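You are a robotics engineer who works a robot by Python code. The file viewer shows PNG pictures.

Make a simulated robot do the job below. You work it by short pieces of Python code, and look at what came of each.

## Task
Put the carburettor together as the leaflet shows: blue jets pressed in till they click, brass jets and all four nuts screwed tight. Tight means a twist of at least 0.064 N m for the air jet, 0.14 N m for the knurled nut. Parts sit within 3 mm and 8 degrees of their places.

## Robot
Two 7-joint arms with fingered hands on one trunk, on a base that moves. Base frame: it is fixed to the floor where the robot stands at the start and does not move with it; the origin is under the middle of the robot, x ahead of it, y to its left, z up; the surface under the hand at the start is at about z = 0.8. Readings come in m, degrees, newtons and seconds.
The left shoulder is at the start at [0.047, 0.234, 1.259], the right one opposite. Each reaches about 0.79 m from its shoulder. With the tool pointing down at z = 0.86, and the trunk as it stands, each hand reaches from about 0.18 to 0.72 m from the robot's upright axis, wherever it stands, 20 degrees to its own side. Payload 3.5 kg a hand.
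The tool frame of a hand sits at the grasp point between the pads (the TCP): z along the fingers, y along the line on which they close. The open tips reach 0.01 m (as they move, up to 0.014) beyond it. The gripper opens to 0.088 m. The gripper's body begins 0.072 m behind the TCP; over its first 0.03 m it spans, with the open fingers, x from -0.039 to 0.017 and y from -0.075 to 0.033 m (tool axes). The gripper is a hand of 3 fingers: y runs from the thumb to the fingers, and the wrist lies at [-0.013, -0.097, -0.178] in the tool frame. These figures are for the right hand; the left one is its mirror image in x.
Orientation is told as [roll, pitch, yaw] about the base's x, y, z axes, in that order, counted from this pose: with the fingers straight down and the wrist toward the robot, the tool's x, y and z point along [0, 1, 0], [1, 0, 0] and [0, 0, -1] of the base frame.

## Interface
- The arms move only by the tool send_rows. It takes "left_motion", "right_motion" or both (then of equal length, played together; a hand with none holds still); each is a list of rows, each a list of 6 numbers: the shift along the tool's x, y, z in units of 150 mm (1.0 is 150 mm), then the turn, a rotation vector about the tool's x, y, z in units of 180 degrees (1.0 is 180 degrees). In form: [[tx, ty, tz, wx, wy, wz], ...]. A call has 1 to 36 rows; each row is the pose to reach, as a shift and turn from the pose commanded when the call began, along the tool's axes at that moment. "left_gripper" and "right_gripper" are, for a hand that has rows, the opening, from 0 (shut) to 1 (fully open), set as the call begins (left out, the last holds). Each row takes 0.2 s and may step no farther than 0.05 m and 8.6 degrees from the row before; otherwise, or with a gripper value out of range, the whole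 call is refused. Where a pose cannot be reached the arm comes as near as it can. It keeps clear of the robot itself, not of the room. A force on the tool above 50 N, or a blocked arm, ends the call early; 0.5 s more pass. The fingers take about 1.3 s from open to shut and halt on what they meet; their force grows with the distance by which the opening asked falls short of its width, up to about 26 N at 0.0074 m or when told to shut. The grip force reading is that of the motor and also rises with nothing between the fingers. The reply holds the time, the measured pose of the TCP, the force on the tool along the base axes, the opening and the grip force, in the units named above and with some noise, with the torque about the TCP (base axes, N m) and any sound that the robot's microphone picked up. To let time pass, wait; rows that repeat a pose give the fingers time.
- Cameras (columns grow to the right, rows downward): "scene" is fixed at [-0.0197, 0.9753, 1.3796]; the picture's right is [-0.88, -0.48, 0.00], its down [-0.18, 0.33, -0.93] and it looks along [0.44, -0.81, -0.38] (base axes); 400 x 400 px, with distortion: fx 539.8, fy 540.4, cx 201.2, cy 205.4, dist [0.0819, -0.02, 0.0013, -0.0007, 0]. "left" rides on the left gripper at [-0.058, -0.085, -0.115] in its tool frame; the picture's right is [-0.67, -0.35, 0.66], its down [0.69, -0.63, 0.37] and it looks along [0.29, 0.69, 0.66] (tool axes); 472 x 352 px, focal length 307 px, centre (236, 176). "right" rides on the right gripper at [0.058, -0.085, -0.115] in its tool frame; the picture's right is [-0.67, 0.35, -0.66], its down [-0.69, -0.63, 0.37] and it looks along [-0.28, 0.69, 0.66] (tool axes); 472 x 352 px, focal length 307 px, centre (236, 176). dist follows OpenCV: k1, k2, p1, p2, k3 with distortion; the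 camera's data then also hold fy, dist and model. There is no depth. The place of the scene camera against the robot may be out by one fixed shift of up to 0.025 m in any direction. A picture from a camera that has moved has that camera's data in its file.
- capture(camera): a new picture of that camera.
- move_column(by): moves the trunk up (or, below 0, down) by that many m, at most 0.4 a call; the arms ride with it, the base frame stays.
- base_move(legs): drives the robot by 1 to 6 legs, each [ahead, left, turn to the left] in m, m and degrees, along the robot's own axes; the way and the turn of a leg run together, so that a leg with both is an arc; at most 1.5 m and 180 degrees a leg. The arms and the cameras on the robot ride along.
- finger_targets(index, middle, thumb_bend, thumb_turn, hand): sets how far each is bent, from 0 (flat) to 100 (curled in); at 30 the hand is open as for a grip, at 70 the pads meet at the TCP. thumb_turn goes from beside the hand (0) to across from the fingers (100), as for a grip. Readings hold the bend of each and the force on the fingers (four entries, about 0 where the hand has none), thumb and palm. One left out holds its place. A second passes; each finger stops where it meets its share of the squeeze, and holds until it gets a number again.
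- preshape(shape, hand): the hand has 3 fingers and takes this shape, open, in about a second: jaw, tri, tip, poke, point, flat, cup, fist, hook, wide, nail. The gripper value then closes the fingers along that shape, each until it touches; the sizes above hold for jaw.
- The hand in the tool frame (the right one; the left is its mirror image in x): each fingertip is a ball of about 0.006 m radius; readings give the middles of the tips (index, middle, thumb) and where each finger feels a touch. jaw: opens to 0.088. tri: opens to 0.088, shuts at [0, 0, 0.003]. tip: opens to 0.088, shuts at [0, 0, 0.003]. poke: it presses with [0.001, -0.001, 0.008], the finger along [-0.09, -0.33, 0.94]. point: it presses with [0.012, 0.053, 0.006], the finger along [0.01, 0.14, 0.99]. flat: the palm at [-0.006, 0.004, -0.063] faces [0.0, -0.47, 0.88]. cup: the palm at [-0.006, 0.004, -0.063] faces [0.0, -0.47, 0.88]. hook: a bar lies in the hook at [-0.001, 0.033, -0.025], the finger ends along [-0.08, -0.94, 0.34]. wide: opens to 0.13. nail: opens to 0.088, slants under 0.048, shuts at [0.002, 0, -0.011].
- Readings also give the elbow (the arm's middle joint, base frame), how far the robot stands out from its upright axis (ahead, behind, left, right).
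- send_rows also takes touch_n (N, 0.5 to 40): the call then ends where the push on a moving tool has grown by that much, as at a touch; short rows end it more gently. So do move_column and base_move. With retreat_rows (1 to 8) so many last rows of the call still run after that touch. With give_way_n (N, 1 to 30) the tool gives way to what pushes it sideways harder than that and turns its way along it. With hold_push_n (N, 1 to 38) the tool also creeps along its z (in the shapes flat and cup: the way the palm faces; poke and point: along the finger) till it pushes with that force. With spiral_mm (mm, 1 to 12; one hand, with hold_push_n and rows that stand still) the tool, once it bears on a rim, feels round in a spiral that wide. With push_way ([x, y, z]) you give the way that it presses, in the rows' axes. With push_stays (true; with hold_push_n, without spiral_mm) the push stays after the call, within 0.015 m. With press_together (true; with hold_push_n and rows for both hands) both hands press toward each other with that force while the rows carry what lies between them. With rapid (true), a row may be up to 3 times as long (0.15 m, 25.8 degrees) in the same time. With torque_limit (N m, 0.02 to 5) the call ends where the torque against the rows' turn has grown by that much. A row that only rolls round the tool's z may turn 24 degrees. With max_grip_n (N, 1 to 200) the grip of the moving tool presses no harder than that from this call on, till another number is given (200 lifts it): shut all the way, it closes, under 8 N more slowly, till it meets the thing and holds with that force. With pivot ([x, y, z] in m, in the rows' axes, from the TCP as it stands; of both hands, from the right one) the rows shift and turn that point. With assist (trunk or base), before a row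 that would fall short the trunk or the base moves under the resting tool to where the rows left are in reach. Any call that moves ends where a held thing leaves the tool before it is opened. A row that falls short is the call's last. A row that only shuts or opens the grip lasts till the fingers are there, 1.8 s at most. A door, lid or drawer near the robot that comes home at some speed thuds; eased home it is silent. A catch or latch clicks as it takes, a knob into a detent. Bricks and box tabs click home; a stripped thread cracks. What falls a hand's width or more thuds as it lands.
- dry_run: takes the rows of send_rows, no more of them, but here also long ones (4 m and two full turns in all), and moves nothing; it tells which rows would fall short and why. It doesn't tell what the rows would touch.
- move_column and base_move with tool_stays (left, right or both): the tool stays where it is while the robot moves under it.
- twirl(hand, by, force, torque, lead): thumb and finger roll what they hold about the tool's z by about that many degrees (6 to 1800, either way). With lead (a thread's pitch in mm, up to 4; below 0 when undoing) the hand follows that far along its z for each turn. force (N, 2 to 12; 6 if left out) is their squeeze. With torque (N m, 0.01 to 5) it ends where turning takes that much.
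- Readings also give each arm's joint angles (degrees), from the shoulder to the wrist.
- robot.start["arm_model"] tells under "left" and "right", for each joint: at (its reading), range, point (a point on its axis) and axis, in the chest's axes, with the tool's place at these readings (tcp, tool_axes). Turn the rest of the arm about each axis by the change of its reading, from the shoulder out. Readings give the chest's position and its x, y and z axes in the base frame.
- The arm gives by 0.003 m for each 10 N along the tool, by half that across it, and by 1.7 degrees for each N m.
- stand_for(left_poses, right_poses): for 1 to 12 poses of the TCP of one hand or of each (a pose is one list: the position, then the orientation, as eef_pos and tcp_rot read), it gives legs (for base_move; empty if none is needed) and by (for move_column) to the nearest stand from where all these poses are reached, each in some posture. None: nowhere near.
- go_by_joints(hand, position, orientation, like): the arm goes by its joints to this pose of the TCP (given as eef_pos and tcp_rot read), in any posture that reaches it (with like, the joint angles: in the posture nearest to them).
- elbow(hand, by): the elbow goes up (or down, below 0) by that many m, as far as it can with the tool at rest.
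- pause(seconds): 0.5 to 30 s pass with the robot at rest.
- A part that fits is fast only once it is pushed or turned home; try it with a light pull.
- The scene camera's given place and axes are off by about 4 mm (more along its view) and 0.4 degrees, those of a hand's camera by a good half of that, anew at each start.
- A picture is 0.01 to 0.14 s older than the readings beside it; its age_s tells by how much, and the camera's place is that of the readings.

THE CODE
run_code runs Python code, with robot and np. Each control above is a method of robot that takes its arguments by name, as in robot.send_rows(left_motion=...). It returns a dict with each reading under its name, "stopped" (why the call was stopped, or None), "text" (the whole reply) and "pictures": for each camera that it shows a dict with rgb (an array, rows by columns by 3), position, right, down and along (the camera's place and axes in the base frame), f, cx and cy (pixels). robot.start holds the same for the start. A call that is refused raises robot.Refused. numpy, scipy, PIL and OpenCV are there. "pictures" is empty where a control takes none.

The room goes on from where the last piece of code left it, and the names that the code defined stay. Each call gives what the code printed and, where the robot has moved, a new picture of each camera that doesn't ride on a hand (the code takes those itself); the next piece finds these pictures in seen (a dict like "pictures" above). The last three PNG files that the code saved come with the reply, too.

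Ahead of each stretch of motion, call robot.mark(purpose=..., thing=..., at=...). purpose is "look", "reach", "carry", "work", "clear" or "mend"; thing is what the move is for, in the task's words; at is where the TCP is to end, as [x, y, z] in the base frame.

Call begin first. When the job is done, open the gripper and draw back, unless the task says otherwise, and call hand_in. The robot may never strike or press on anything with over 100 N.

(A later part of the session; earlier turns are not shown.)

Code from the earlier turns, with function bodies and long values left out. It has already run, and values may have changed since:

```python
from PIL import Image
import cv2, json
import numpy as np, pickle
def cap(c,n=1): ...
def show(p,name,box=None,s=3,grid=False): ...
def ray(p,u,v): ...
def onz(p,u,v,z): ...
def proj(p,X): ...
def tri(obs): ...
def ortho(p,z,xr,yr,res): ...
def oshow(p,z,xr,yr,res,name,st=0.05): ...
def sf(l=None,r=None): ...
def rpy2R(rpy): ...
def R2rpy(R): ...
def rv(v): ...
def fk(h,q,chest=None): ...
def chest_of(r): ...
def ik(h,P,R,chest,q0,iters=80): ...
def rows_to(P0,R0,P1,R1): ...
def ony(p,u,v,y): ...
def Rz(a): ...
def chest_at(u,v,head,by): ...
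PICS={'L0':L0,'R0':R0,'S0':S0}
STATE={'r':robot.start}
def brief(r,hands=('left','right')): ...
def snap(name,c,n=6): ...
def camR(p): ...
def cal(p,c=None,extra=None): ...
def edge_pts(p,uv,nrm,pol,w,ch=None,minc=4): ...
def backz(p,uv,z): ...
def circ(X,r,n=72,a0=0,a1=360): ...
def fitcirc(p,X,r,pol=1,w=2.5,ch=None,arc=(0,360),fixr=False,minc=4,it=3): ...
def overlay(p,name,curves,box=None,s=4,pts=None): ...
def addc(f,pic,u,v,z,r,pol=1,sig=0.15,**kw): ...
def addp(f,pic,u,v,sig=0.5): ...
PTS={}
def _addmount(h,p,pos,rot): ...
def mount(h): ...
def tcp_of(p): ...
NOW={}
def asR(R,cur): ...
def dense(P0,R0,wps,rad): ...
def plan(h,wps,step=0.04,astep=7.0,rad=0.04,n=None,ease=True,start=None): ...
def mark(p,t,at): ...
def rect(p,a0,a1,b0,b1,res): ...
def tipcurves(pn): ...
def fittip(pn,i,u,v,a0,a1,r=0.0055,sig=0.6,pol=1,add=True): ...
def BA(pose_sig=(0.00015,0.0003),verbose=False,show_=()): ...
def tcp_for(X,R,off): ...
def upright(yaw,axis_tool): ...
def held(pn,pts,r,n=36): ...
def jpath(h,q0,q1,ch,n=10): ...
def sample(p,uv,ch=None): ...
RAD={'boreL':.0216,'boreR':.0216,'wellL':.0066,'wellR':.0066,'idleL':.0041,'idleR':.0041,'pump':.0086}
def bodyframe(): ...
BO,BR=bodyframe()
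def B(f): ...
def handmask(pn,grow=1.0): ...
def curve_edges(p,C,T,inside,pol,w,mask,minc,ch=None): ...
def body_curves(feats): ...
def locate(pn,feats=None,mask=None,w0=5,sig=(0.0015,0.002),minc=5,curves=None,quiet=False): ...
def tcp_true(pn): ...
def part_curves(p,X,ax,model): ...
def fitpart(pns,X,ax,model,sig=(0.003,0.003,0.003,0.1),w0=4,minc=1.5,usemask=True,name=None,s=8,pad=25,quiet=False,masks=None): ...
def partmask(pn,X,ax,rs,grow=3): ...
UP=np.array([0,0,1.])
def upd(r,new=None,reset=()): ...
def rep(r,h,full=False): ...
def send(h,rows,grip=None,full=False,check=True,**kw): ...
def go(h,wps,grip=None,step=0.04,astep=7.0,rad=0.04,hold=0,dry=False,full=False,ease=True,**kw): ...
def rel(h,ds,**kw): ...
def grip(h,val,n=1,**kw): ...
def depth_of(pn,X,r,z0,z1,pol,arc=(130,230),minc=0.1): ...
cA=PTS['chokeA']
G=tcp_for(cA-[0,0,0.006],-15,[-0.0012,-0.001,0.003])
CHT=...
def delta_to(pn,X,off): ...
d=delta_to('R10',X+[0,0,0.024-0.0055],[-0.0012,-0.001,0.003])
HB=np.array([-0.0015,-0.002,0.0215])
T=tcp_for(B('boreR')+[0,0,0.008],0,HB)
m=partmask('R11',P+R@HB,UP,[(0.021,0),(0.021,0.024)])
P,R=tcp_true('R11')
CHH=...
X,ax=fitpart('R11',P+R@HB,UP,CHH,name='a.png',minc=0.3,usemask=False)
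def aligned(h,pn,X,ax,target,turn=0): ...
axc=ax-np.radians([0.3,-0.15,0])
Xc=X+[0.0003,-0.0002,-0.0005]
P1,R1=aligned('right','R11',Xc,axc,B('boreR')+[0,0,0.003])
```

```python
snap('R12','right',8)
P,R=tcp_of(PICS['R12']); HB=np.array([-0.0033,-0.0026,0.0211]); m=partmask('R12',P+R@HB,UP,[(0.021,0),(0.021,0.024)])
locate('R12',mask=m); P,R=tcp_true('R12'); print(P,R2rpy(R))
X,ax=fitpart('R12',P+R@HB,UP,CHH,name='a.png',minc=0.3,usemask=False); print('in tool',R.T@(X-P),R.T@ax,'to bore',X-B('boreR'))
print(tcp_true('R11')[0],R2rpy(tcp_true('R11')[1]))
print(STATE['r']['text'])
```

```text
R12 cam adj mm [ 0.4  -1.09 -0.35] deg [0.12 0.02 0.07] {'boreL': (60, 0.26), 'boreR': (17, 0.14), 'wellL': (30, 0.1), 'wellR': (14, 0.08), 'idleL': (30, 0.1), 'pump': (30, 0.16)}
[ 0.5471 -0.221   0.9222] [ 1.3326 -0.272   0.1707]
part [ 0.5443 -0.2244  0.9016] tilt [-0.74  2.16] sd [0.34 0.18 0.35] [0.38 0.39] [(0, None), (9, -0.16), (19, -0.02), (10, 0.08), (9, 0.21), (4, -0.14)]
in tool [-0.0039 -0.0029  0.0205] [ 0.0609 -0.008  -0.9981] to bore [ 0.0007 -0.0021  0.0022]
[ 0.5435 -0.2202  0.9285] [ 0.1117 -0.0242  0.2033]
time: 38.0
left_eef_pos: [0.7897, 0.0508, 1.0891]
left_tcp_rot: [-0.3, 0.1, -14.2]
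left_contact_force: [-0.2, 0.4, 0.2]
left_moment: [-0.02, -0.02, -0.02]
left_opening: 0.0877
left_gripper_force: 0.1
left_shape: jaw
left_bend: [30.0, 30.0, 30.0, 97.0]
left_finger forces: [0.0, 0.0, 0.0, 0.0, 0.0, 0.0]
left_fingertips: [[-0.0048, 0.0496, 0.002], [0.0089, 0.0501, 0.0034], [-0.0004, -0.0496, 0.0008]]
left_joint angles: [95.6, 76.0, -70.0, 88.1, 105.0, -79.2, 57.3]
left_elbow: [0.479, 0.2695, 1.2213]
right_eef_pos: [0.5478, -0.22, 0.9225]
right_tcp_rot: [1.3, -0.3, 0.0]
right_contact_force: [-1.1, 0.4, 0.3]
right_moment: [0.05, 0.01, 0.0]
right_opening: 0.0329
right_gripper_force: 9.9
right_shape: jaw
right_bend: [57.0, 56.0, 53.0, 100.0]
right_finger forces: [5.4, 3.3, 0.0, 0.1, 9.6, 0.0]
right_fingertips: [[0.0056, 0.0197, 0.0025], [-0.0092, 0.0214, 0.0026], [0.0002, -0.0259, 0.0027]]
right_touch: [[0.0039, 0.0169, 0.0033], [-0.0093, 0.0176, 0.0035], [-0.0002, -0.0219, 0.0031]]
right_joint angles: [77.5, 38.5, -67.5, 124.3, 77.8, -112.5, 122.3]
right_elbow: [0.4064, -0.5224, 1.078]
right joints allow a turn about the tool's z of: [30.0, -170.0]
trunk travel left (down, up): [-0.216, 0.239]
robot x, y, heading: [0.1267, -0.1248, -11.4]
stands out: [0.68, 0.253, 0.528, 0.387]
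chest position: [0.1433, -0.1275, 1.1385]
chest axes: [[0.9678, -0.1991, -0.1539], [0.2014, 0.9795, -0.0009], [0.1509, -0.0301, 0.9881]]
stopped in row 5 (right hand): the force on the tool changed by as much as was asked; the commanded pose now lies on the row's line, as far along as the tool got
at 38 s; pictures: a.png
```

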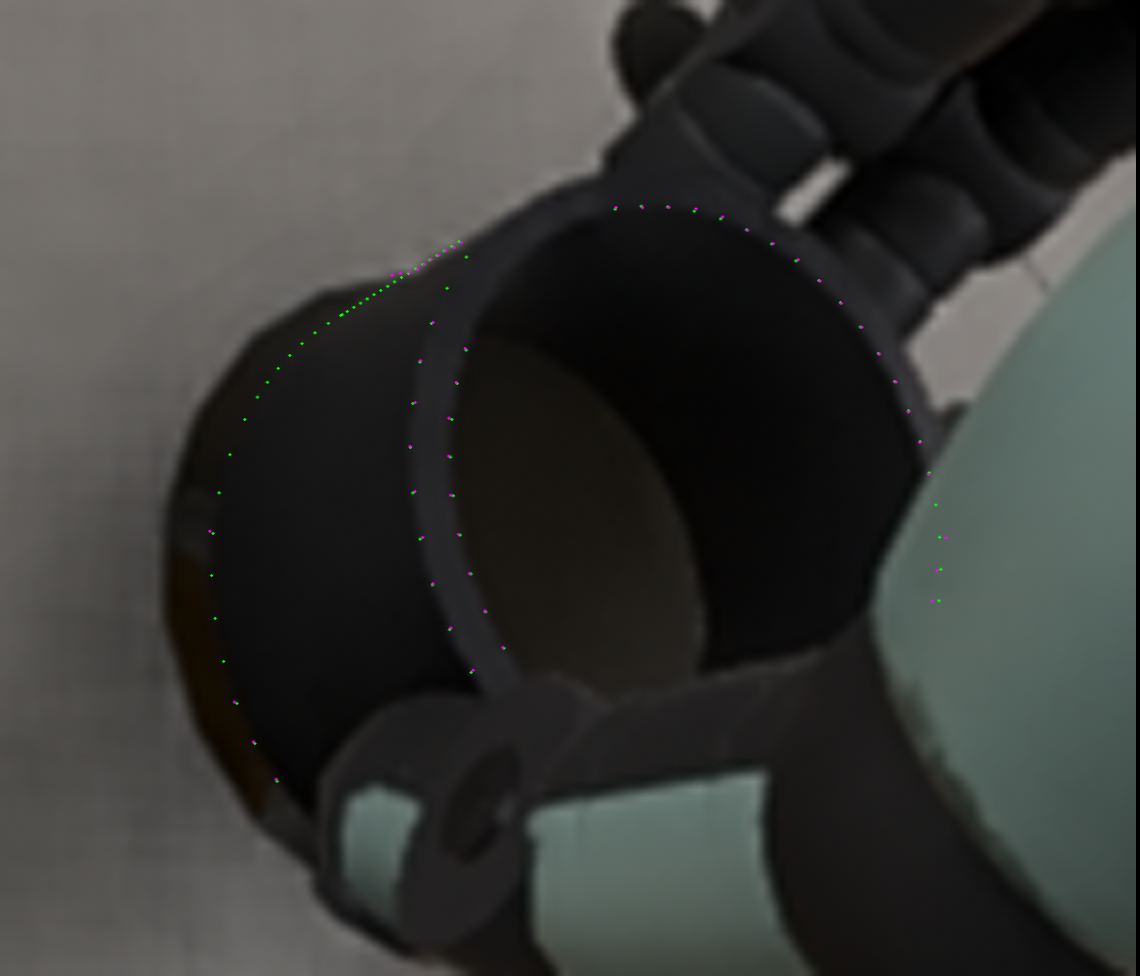

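```python
def check_choke(pn,bore,name='a.png'):
    global HB,HA
    snap(pn,'right',8); P,R=tcp_of(PICS[pn]); m=partmask(pn,P+R@HB,UP,[(0.021,0),(0.021,0.024)])
    locate(pn,mask=m,quiet=True); P,R=tcp_true(pn); print('true-cmd',np.round((P-NOW['right'][0])*1e3,1),R2rpy(R))
    X,ax=fitpart(pn,P+R@HB,R@HA,CHH,name=name,minc=0.3,usemask=False,w0=3); HB=R.T@(X-P); HA=R.T@ax
    X=X+[0.0003,-0.0002,-0.0005]; ax=ax-np.radians([0.3,-0.15,0]); print('to bore',np.round((X-B(bore))*1e3,2),np.degrees(ax[:2])); return X,ax
HB=R.T@(X-P); HA=R.T@ax
P1,R1=aligned('right','R12',X+[0.0003,-0.0002,-0.0005],ax-np.radians([0.3,-0.15,0]),B('boreR')+[0,0,0.0015]); print(P1-NOW['right'][0],R2rpy(R1))
mark('mend','black choke tube',P1)
r=go('right',[(P1,R1)],step=0.002,astep=1.5,hold=1)
X,ax=check_choke('R13','boreR')
```

```text
[-0.0006  0.0014 -0.0002] [3.5623 0.7382 0.0607]
t 38.7 stop None | right cmd [ 0.5468 -0.2187  0.9222] rpy [3.5 0.7 0. ] meas-cmd [ 0.4 -0.1 -0.4] F [-1.6, -0.5, 0.9] M [0.02, -0.01, -0.01] open 0.0331 gf 10.1 ff [5.0, 4.0, 0.0, 0.1, 10.1, 0.1]
   > right_touch: [[0.0047, 0.0176, 0.0025], [-0.0083, 0.0186, 0.0028], [-0.0012, -0.022, 0.0016]]
true-cmd [ 0.4 -1.6  0.1] [3.4829 0.4632 0.1448]
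part [ 0.5439 -0.2244  0.9021] tilt [0.68 2.55] sd [0.29 0.16 0.3 ] [0.34 0.35] [(1, 1.2), (9, -0.07), (19, -0.02), (8, 0.1), (10, 0.14), (5, -0.09)]
to bore [ 0.61 -2.29  2.3 ] [0.3832 2.7008]
at 39 s; pictures: scene, a.png
```

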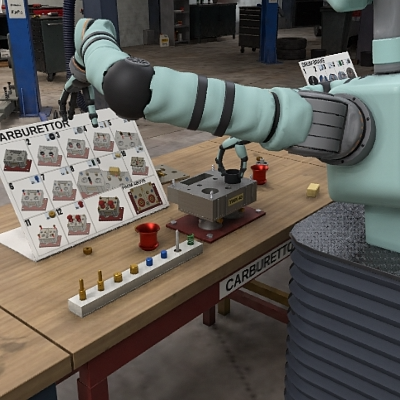

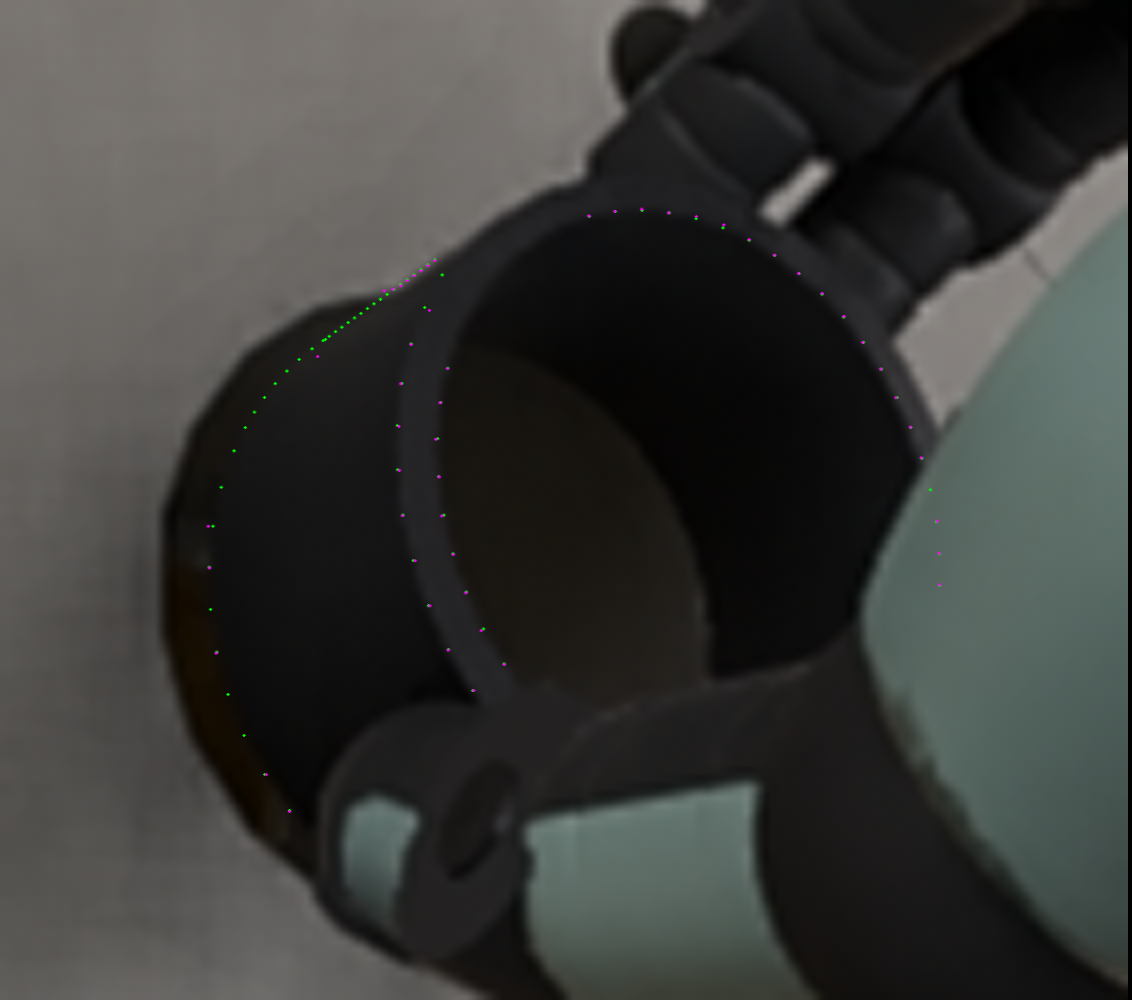

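```python
P1,R1=aligned('right','R13',X+[0.0004,-0.0003,-0.0006],ax,B('boreR')+[0,0,0.0035]); P0,R0_=NOW['right']; print(P1-P0,R2rpy(R1))
mark('mend','black choke tube',P1)
r=go('right',[(P0+[0,0,0.003],R0_),(P1+[0,0,0.001],R1),(P1,R1)],step=0.003,astep=2,rad=0.001,hold=1)
X,ax=check_choke('R14','boreR'); print(HB,HA)
```

```text
[-0.0012  0.0016  0.002 ] [6.2331 0.2725 0.0571]
t 40.0 stop None | right cmd [ 0.5459 -0.2176  0.9239] rpy [6.3 0.3 0.1] meas-cmd [ 0.7 -1.2 -0.7] F [0.4, 0.0, -0.9] M [0.02, 0.01, -0.01] open 0.033 gf 10.0 ff [6.0, 4.0, 0.0, 0.0, 10.0, 0.0]
   > right_touch: [[0.0039, 0.0164, 0.0025], [-0.0098, 0.0173, 0.0037], [0.0001, -0.0224, 0.0022]]
true-cmd [ 1.1 -1.5 -0.5] [6.3577 0.212  0.1754]
part [ 0.5445 -0.2215  0.9025] tilt [ 0.63 -2.33] sd [0.26 0.09 0.31] [0.21 0.28] [(8, -0.07), (9, -0.14), (17, -0.05), (18, 0.05), (9, 0.1), (7, -0.0)]
to bore [1.22 0.55 2.62] [ 0.3256 -2.1768]
[-0.0048 -0.0025  0.0206] [ 0.0702  0.0071 -0.9975]
at 40 s; pictures: scene, a.png
```

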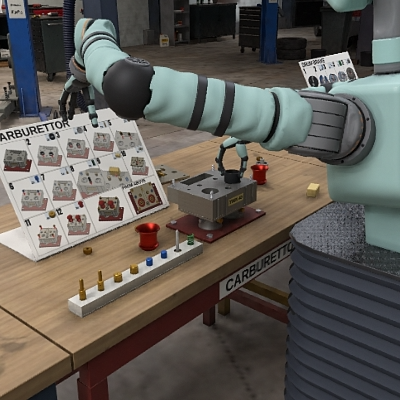

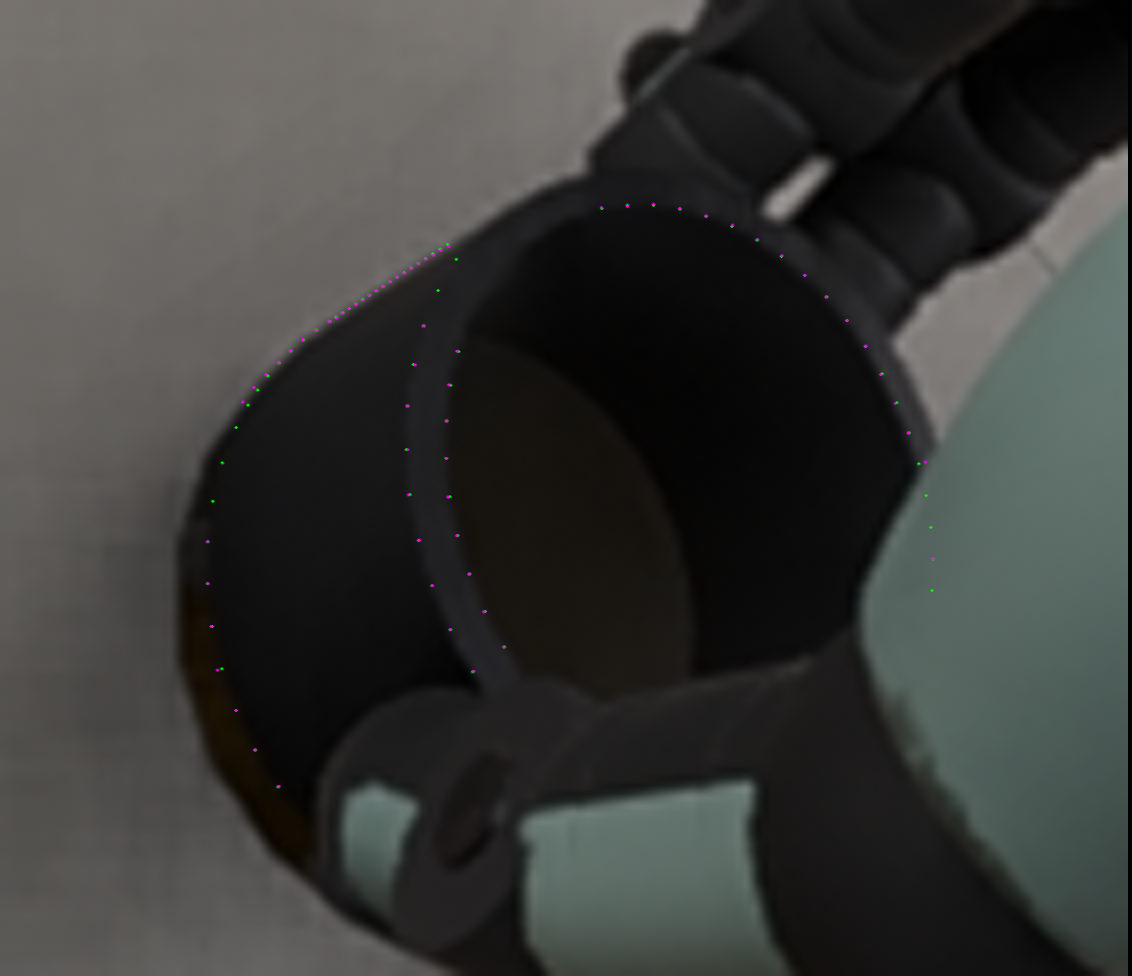

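```python
def along_ray(pn,X,dz):
    o=cal(pn)['position']; return X+(X-o)*dz/(X[2]-o[2])
Xc=along_ray('R14',X,-0.0011); print((Xc-B('boreR'))*1e3)
P1,R1=aligned('right','R14',Xc,ax,B('boreR')+[0,0,0.0012]); print(P1-NOW['right'][0],R2rpy(R1))
mark('mend','black choke tube',P1)
r=go('right',[(P1,R1)],step=0.003,astep=2,hold=1)
X,ax=check_choke('R15','boreR'); print((along_ray('R15',X,-0.0011)-B('boreR'))*1e3)
```

```text
[1.8645 0.1658 1.5159]
[-0.002   0.0007 -0.0004] [ 4.0818 -0.0609  0.0615]
t 40.7 stop None | right cmd [ 0.544  -0.2172  0.9234] rpy [ 4.1 -0.   0.1] meas-cmd [ 0.3 -0.9 -0.4] F [1.1, -0.3, 0.1] M [0.02, 0.0, 0.02] open 0.033 gf 10.5 ff [6.0, 3.9, 0.1, 0.0, 10.0, 0.1]
   > right_touch: [[0.004, 0.0172, 0.0035], [-0.0091, 0.0177, 0.004], [-0.0001, -0.0223, 0.0024]]
true-cmd [ 0.5 -1.5 -0.1] [4.2061 0.0596 0.1207]
part [ 0.5404 -0.2207  0.9042] tilt [ 0.83 -1.61] sd [0.28 0.11 0.32] [0.23 0.35] [(8, -0.04), (9, -0.04), (19, -0.01), (18, 0.84), (8, 0.08), (10, -0.25)]
to bore [-2.84  1.44  4.33] [ 0.5261 -1.4626]
[-2.1895  1.0177  3.2307]
at 41 s; pictures: scene, a.png
```

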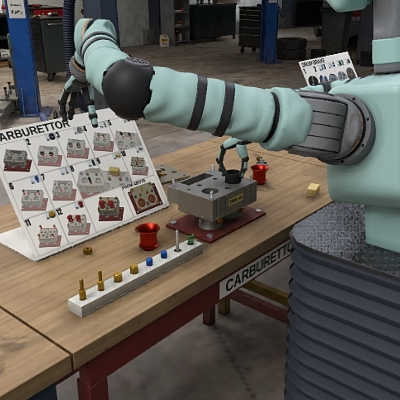

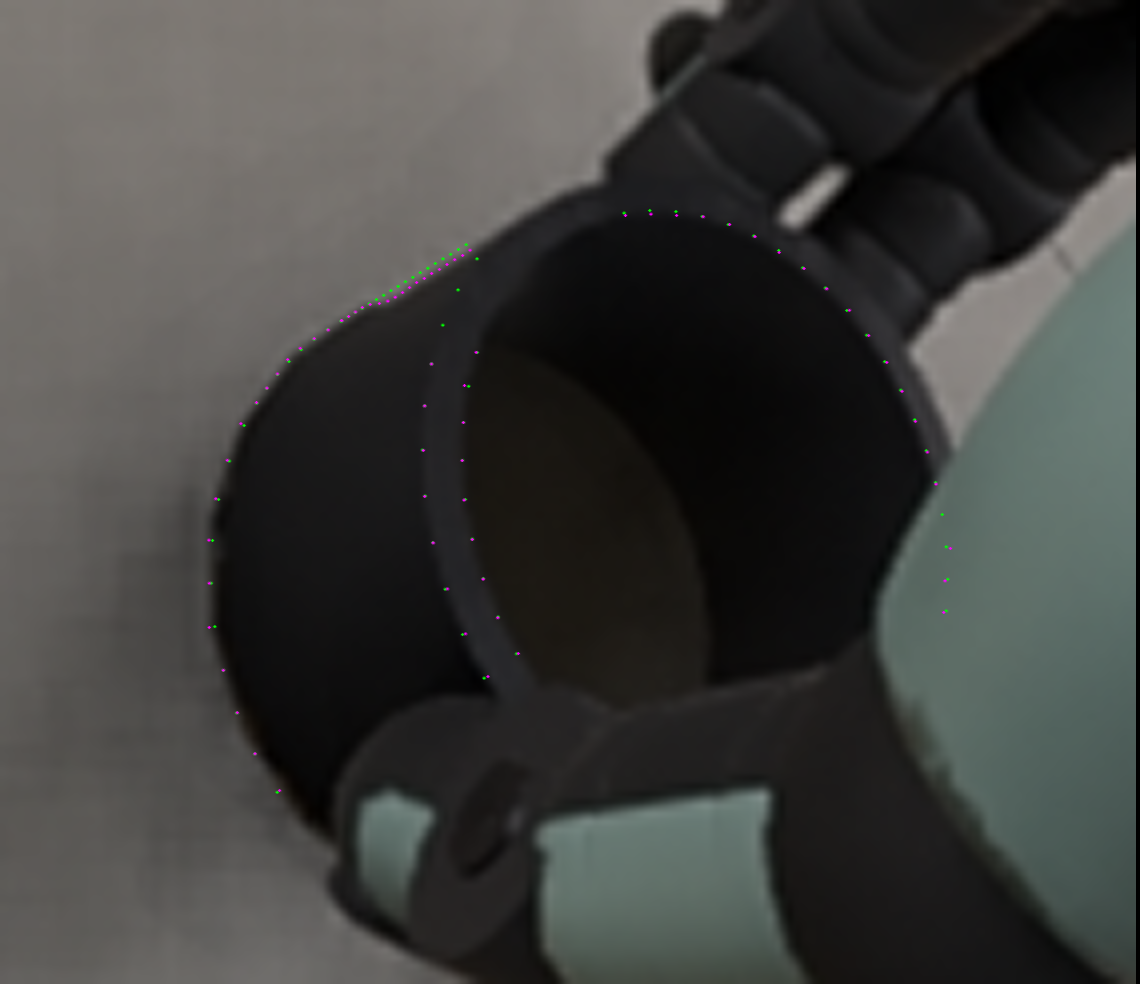

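```python
P,R=NOW['right']
mark('carry','black choke tube',P+[0.0004,0,-0.012])
r=go('right',[(P+[0.0004,0,-0.001],R),(P+[0.0004,0,-0.0118],R)],step=0.003,rad=0.0003,touch_n=3,hold=1)
snap('R16','right',3); show(PICS['R16'],'a.png',(130,160,300,330),5)
```

```text
t 41.8 stop stopped in row 3 (right hand): the force on the tool changed by as much as was asked; the commanded pose now lies on the row's line, as far along as the tool got | right cmd [ 0.5456 -0.2159  0.922 ] rpy [4.2 0.1 0.1] meas-cmd [0. 0. 0.] F [0.4, -0.5, 0.5] M [0.0, 0.03, 0.03] open 0.0331 gf 9.8 ff [5.7, 4.1, 0.0, 0.1, 9.8, 0.0]
   > right_touch: [[0.0039, 0.0163, 0.003], [-0.0093, 0.0173, 0.0034], [-0.0012, -0.0222, 0.0018]]
   > stopped in row 3 (right hand): the force on the tool changed by as much as was asked; the commanded pose now lies on the row's line, as far along as the tool got
at 42 s; pictures: scene, a.png
```

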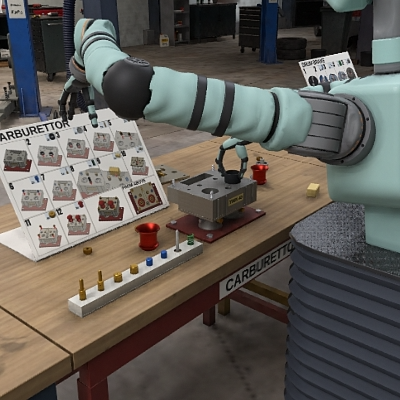

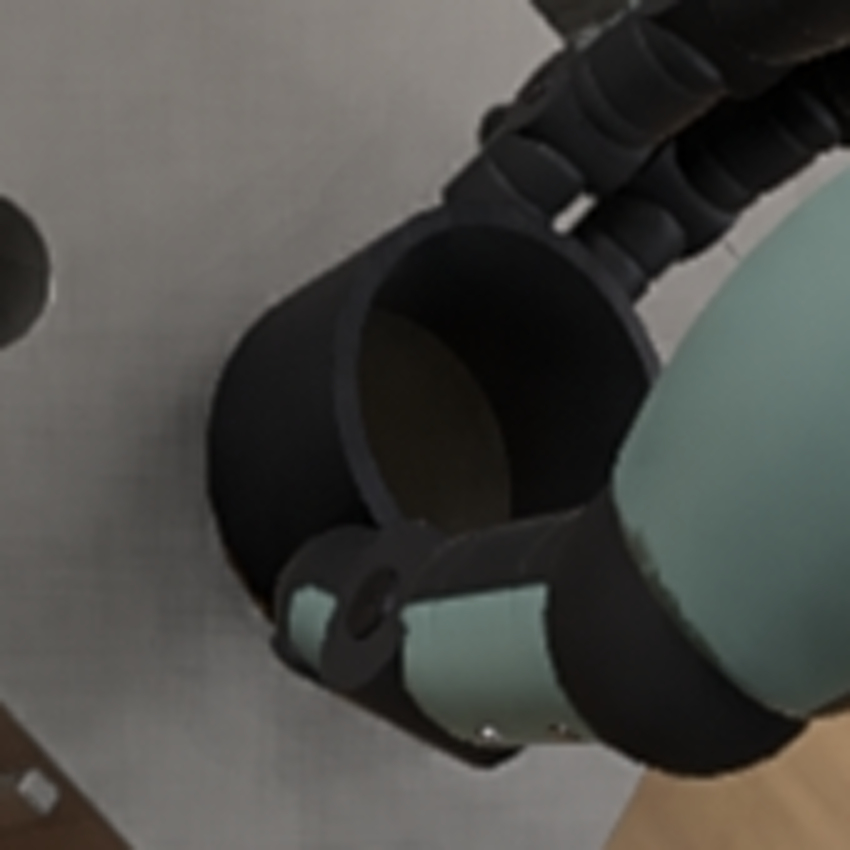

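```python
CHH=[('c',0.021,0,-80,-55,1),('c',0.0184,0.024,-45,10,0),('c',0.0184,0.024,140,240,1),('s',0.021,0.005,0.016,-1,1),('c',0.021,0.024,-60,10,-1),('c',0.021,0,-50,15,1)]
X,ax=check_choke('R16','boreR'); print((along_ray('R16',X,-0.0011)-B('boreR'))*1e3)
for pn in ['R11','R12','R13','R14','R15','R16']:
    P,R=tcp_true(pn); Pc,_=tcp_of(PICS[pn]); print(pn,np.round(P*1e3,1),np.round(R2rpy(R),2),'cam',np.round((Pc-P)*1e3,1),'reading',np.round((PICS[pn]['tcp']-P)*1e3,1))
print(STATE['r']['right_joint angles'])
im=np.clip((PICS['R16']['flt']/255)**0.55*255,0,255).astype(np.uint8); show(im,'b.png',(155,190,255,300),10)
```

```text
true-cmd [ 0.1 -1.6 -0.4] [4.1738 0.0926 0.1442]
part [ 0.5421 -0.2208  0.9021] tilt [ 0.97 -0.2 ] sd [0.36 0.13 0.42] [0.25 0.33] [(8, 0.03), (9, -0.1), (15, -0.08), (13, 0.07), (9, 0.19), (10, -0.05)]
to bore [-1.17  1.29  2.3 ] [ 0.6699 -0.0454]
[-0.514   0.8606  1.1994]
R11 [ 543.5 -220.1  928.4] [ 0.12 -0.02  0.2 ] cam [-0.1 -0.6 -0.9] reading [ 1.2 -0.  -0.7]
R12 [ 547.1 -220.8  922.1] [ 1.35 -0.27  0.16] cam [-0.4  0.7  0.5] reading [0.7 0.8 0.4]
R13 [ 547.2 -220.2  922.2] [3.49 0.47 0.14] cam [-0.4  0.6 -0.9] reading [ 0.3  2.3 -0. ]
R14 [ 547.  -219.   923.4] [6.36 0.22 0.17] cam [-0.3 -0.3 -0.5] reading [-0.5  0.8  0. ]
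R15 [ 544.5 -218.6  923.2] [4.21 0.06 0.12] cam [-0.1  0.4  0.5] reading [-0.2  0.8 -1.1]
R16 [ 545.7 -217.5  921.6] [4.17 0.09 0.14] cam [0.1 0.7 1.4] reading [-0.2  2.5 -0.7]
[76.1, 39.0, -66.3, 124.9, 76.7, -109.9, 121.5]
at 42 s; pictures: a.png, b.png
```

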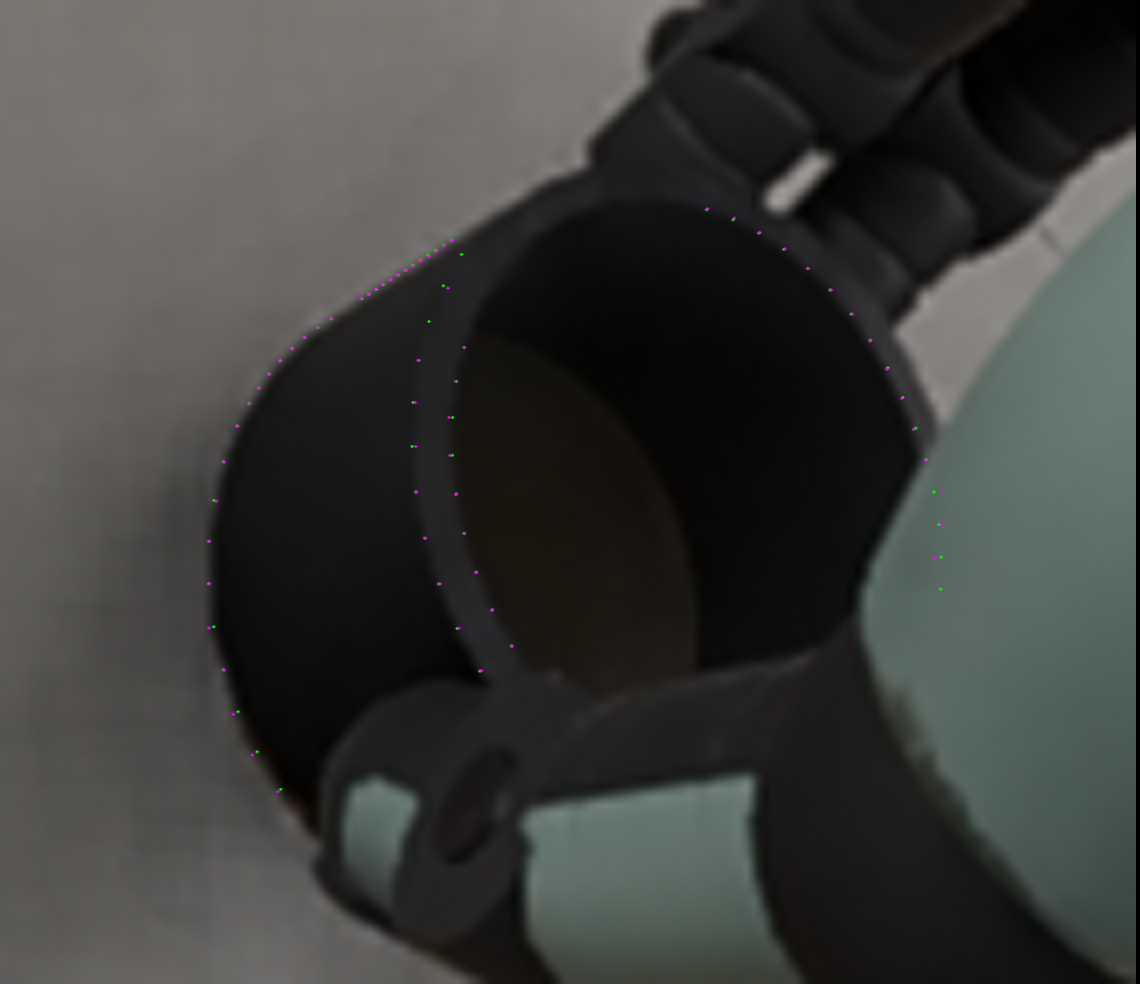

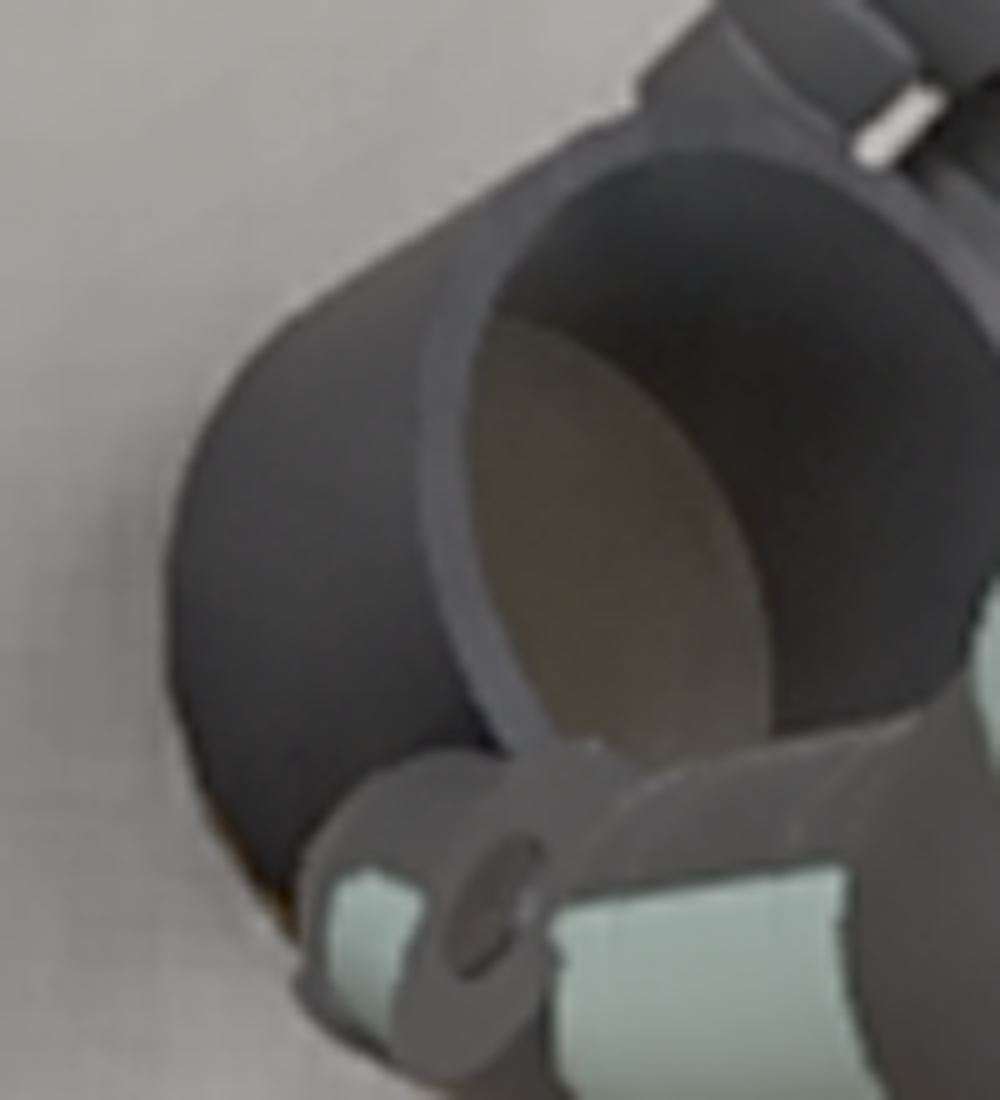

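```python
def feel(h,push=3,sp=2,n=2,**kw):
    R=NOW[h][1]; w=R.T@[0,0,-1.]
    return send(h,[[0.]*6]*n,None,True,False,hold_push_n=push,spiral_mm=sp,push_way=[float(x) for x in w],**kw)
mark('work','black choke tube',NOW['right'][0]-[0,0,0.011])
r=feel('right',3,2)
snap('R17','right',3); show(PICS['R17'],'a.png',(130,160,300,330),5)
```

```text
t 45.6 stop stopped in row 2 (right hand): it sank and bears again, or is held from two sides; the commanded pose is now the measured one | right cmd [ 0.544  -0.2171  0.9104] rpy [ 3.6 -1.2  0.1] meas-cmd [0. 0. 0.] F [0.0, -0.6, 0.8] M [0.01, -0.04, 0.03] open 0.0337 gf 9.9 ff [5.9, 4.3, 0.0, 0.0, 9.5, 0.0]
   q [  74.   39.  -68.  126.   73. -110.  122.] elbow [0.3969, -0.5231, 1.0645] tips [[0.0048, 0.0211, 0.0025], [-0.0088, 0.022, 0.0022], [0.0005, -0.0248, 0.0018]] bend [57.0, 55.0, 55.0, 100.0]
   > right_mean force: [0.43, -0.49, 1.02]
   > right_touch: [[0.0034, 0.0165, 0.003], [-0.0089, 0.0192, 0.0051], [0.0001, -0.0215, 0.0027]]
   > the right tool went since the first touch: [-0.0003, -0.0005, -0.0104]
   > stopped in row 2 (right hand): it sank and bears again, or is held from two sides; the commanded pose is now the measured one
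at 46 s; pictures: scene, a.png
```

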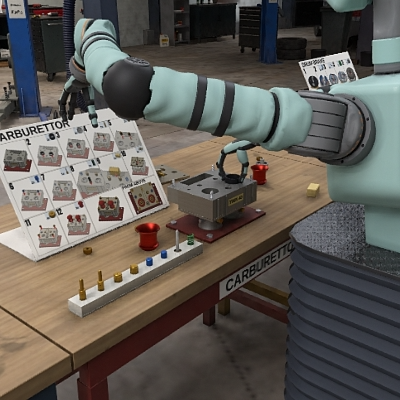

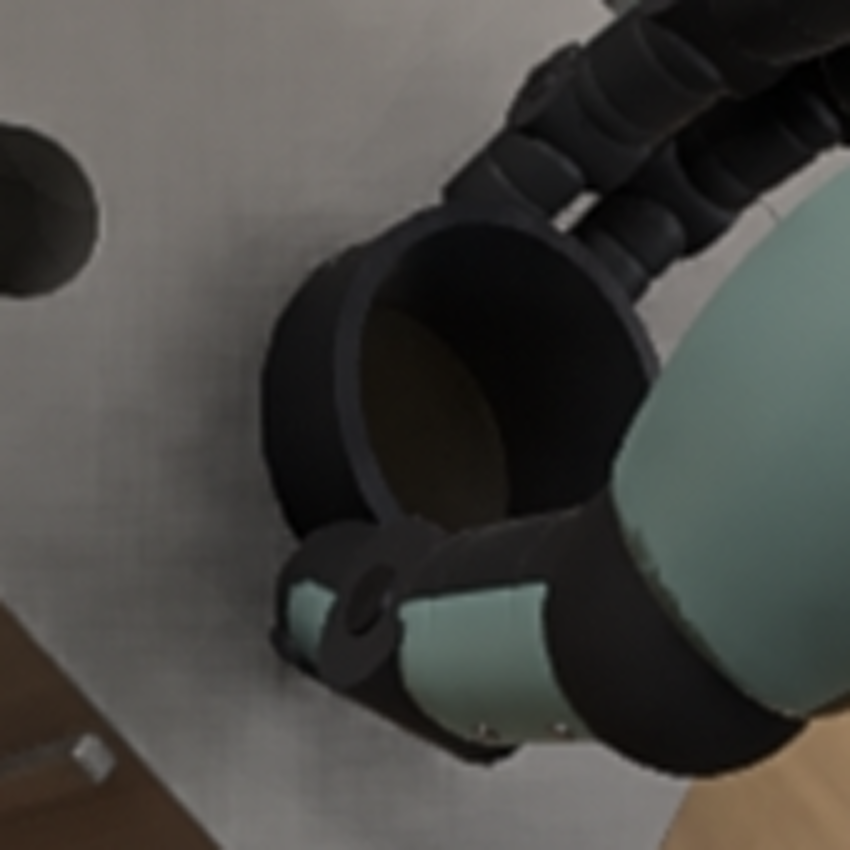

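```python
locate('R17',mask=partmask('R17',B('boreR'),UP,[(0.021,0),(0.021,0.014)]),quiet=True); P,R=tcp_true('R17'); print('TCP over the top with the tips on it',P[2]-BO[2])
CHI=[('c',0.0184,0.024,-45,10,0),('c',0.0184,0.024,140,240,1),('s',0.021,0.015,0.022,-1,1),('c',0.021,0.024,-60,10,-1)]
X,ax=fitpart('R17',P+R@HB,UP,CHI,minc=0.3,usemask=False,sig=(0.003,0.003,0.003,0.005)); print((X-B('boreR'))*1e3)
mark('clear','black choke tube',NOW['right'][0])
r=grip('right',0.66)
snap('R18','right',3); locate('R18',quiet=True)
print('choke top',depth_of('R18',B('boreR'),0.021,0.86,0.89,1)[1]-BO[2],depth_of('R18',B('boreL'),0.021,0.86,0.89,1)[1]-BO[2])
show(PICS['R18'],'a.png',s=2)
vA=PTS['ventAtop'];vB=PTS['ventBtop']
ims=[]
for pn,v in [('L2',vA),('L1',vA),('L0',vA),('R1',vB),('R2',vB)]:
    ims.append(cv2.resize(ortho(cal(pn),0.8253,(v[0]-0.035,v[0]+0.035),(v[1]-0.035,v[1]+0.035),0.00025)[:280,:280],(280,280)))
Image.fromarray(np.hstack(ims)).save('b.png')
```

```text
TCP over the top with the tips on it 0.011209816000553596
part [ 0.5411 -0.2215  0.8912] tilt [-0.06 -0.08] sd [0.49 0.25 0.51] [0.26 0.25] [(9, -0.17), (15, -0.03), (7, 0.03), (10, 0.08)]
[-2.5295  0.7794 -8.1465]
t 48.1 stop None | right cmd [ 0.5438 -0.217   0.9104] rpy [ 3.6 -1.2  0.1] meas-cmd [-0.3  0.2 -0.1] F [0.3, -0.1, 1.4] M [0.01, 0.04, 0.02] open 0.0588 gf 0.1 ff [0.1, 0.2, 0.0, 0.0, 1.5, 0.1]
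   q [  74.   39.  -68.  126.   73. -110.  122.] elbow [0.3957, -0.5229, 1.0629] tips [[0.0056, 0.0351, 0.0028], [-0.0085, 0.0354, 0.0025], [-0.0001, -0.0359, 0.0023]] bend [44.0, 43.0, 43.0, 99.0]
   > right_mean force: [0.1, 0.09, 0.84]
   > right_touch: [-, -, [-0.0043, -0.0395, 0.0093]]
choke top -0.024141469092697987 -0.024341469092697965
at 48 s; pictures: scene, a.png, b.png
```

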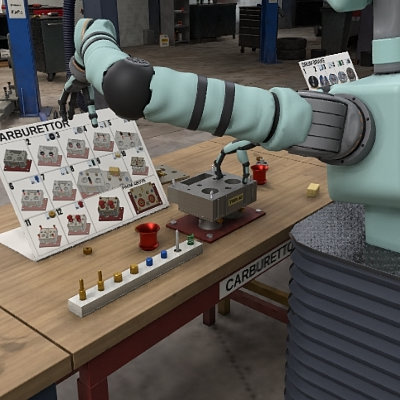

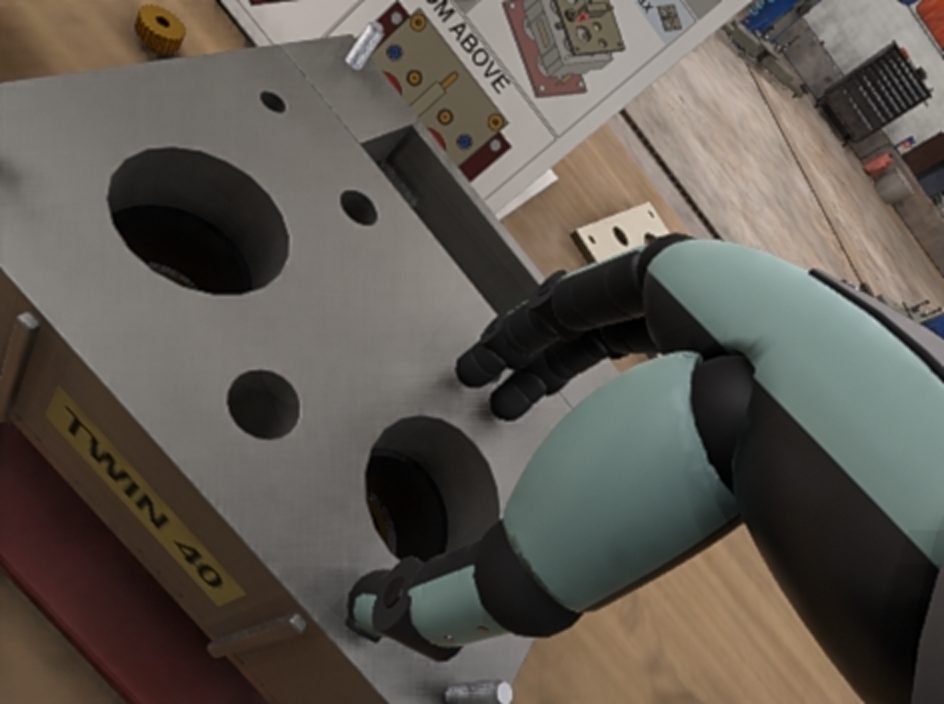

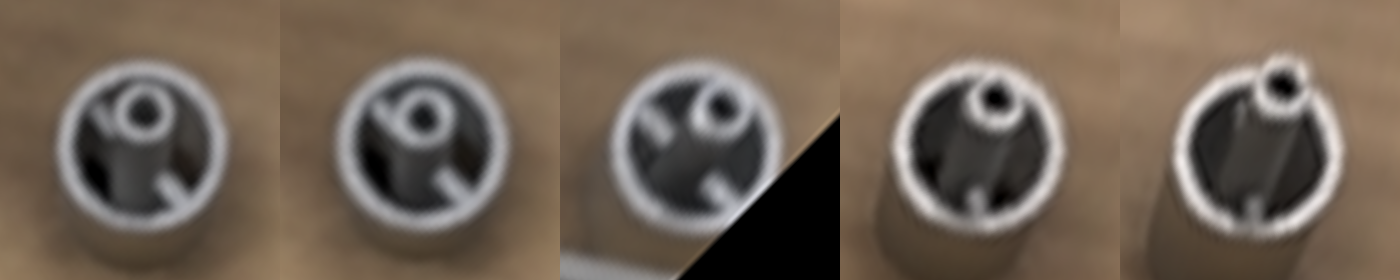

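```python
P,R=NOW['right']; vA=PTS['ventAtop']
G=tcp_for([vA[0],vA[1],0.8195],-33,[-0.0012,-0.001,0.003])
mark('reach','venturi',G)
r=go('right',[(P+[0,0,0.055],R),(G+[0,0,0.145],-33),(G+[0,0,0.05],-33)],rad=[0.03,0.05],full=True)
snap('R19','right'); show(PICS['R19'],'a.png',s=3,grid=20)
Image.fromarray(ortho(cal('R19'),0.8253,(vA[0]-0.035,vA[0]+0.035),(vA[1]-0.035,vA[1]+0.035),0.0001)).save('b.png')
```

```text
t 50.4 stop None | right cmd [ 0.7322 -0.2707  0.8721] rpy [  0.   0. -33.] meas-cmd [ 0.6 -0.1 -0.7] F [-0.4, 0.3, 0.0] M [0.0, 0.0, -0.05] open 0.0593 gf 0.1 ff [0.0, 0.0, 0.0, 0.0, 0.1, 0.0]
   q [  83.   22.  -69.   69.   70. -101.  118.] elbow [0.4393, -0.432, 1.0773] tips [[0.0056, 0.0351, 0.0028], [-0.0085, 0.0354, 0.0025], [-0.0001, -0.0359, 0.0023]] bend [44.0, 44.0, 42.0, 99.0]
at 50 s; pictures: scene, a.png, b.png
```

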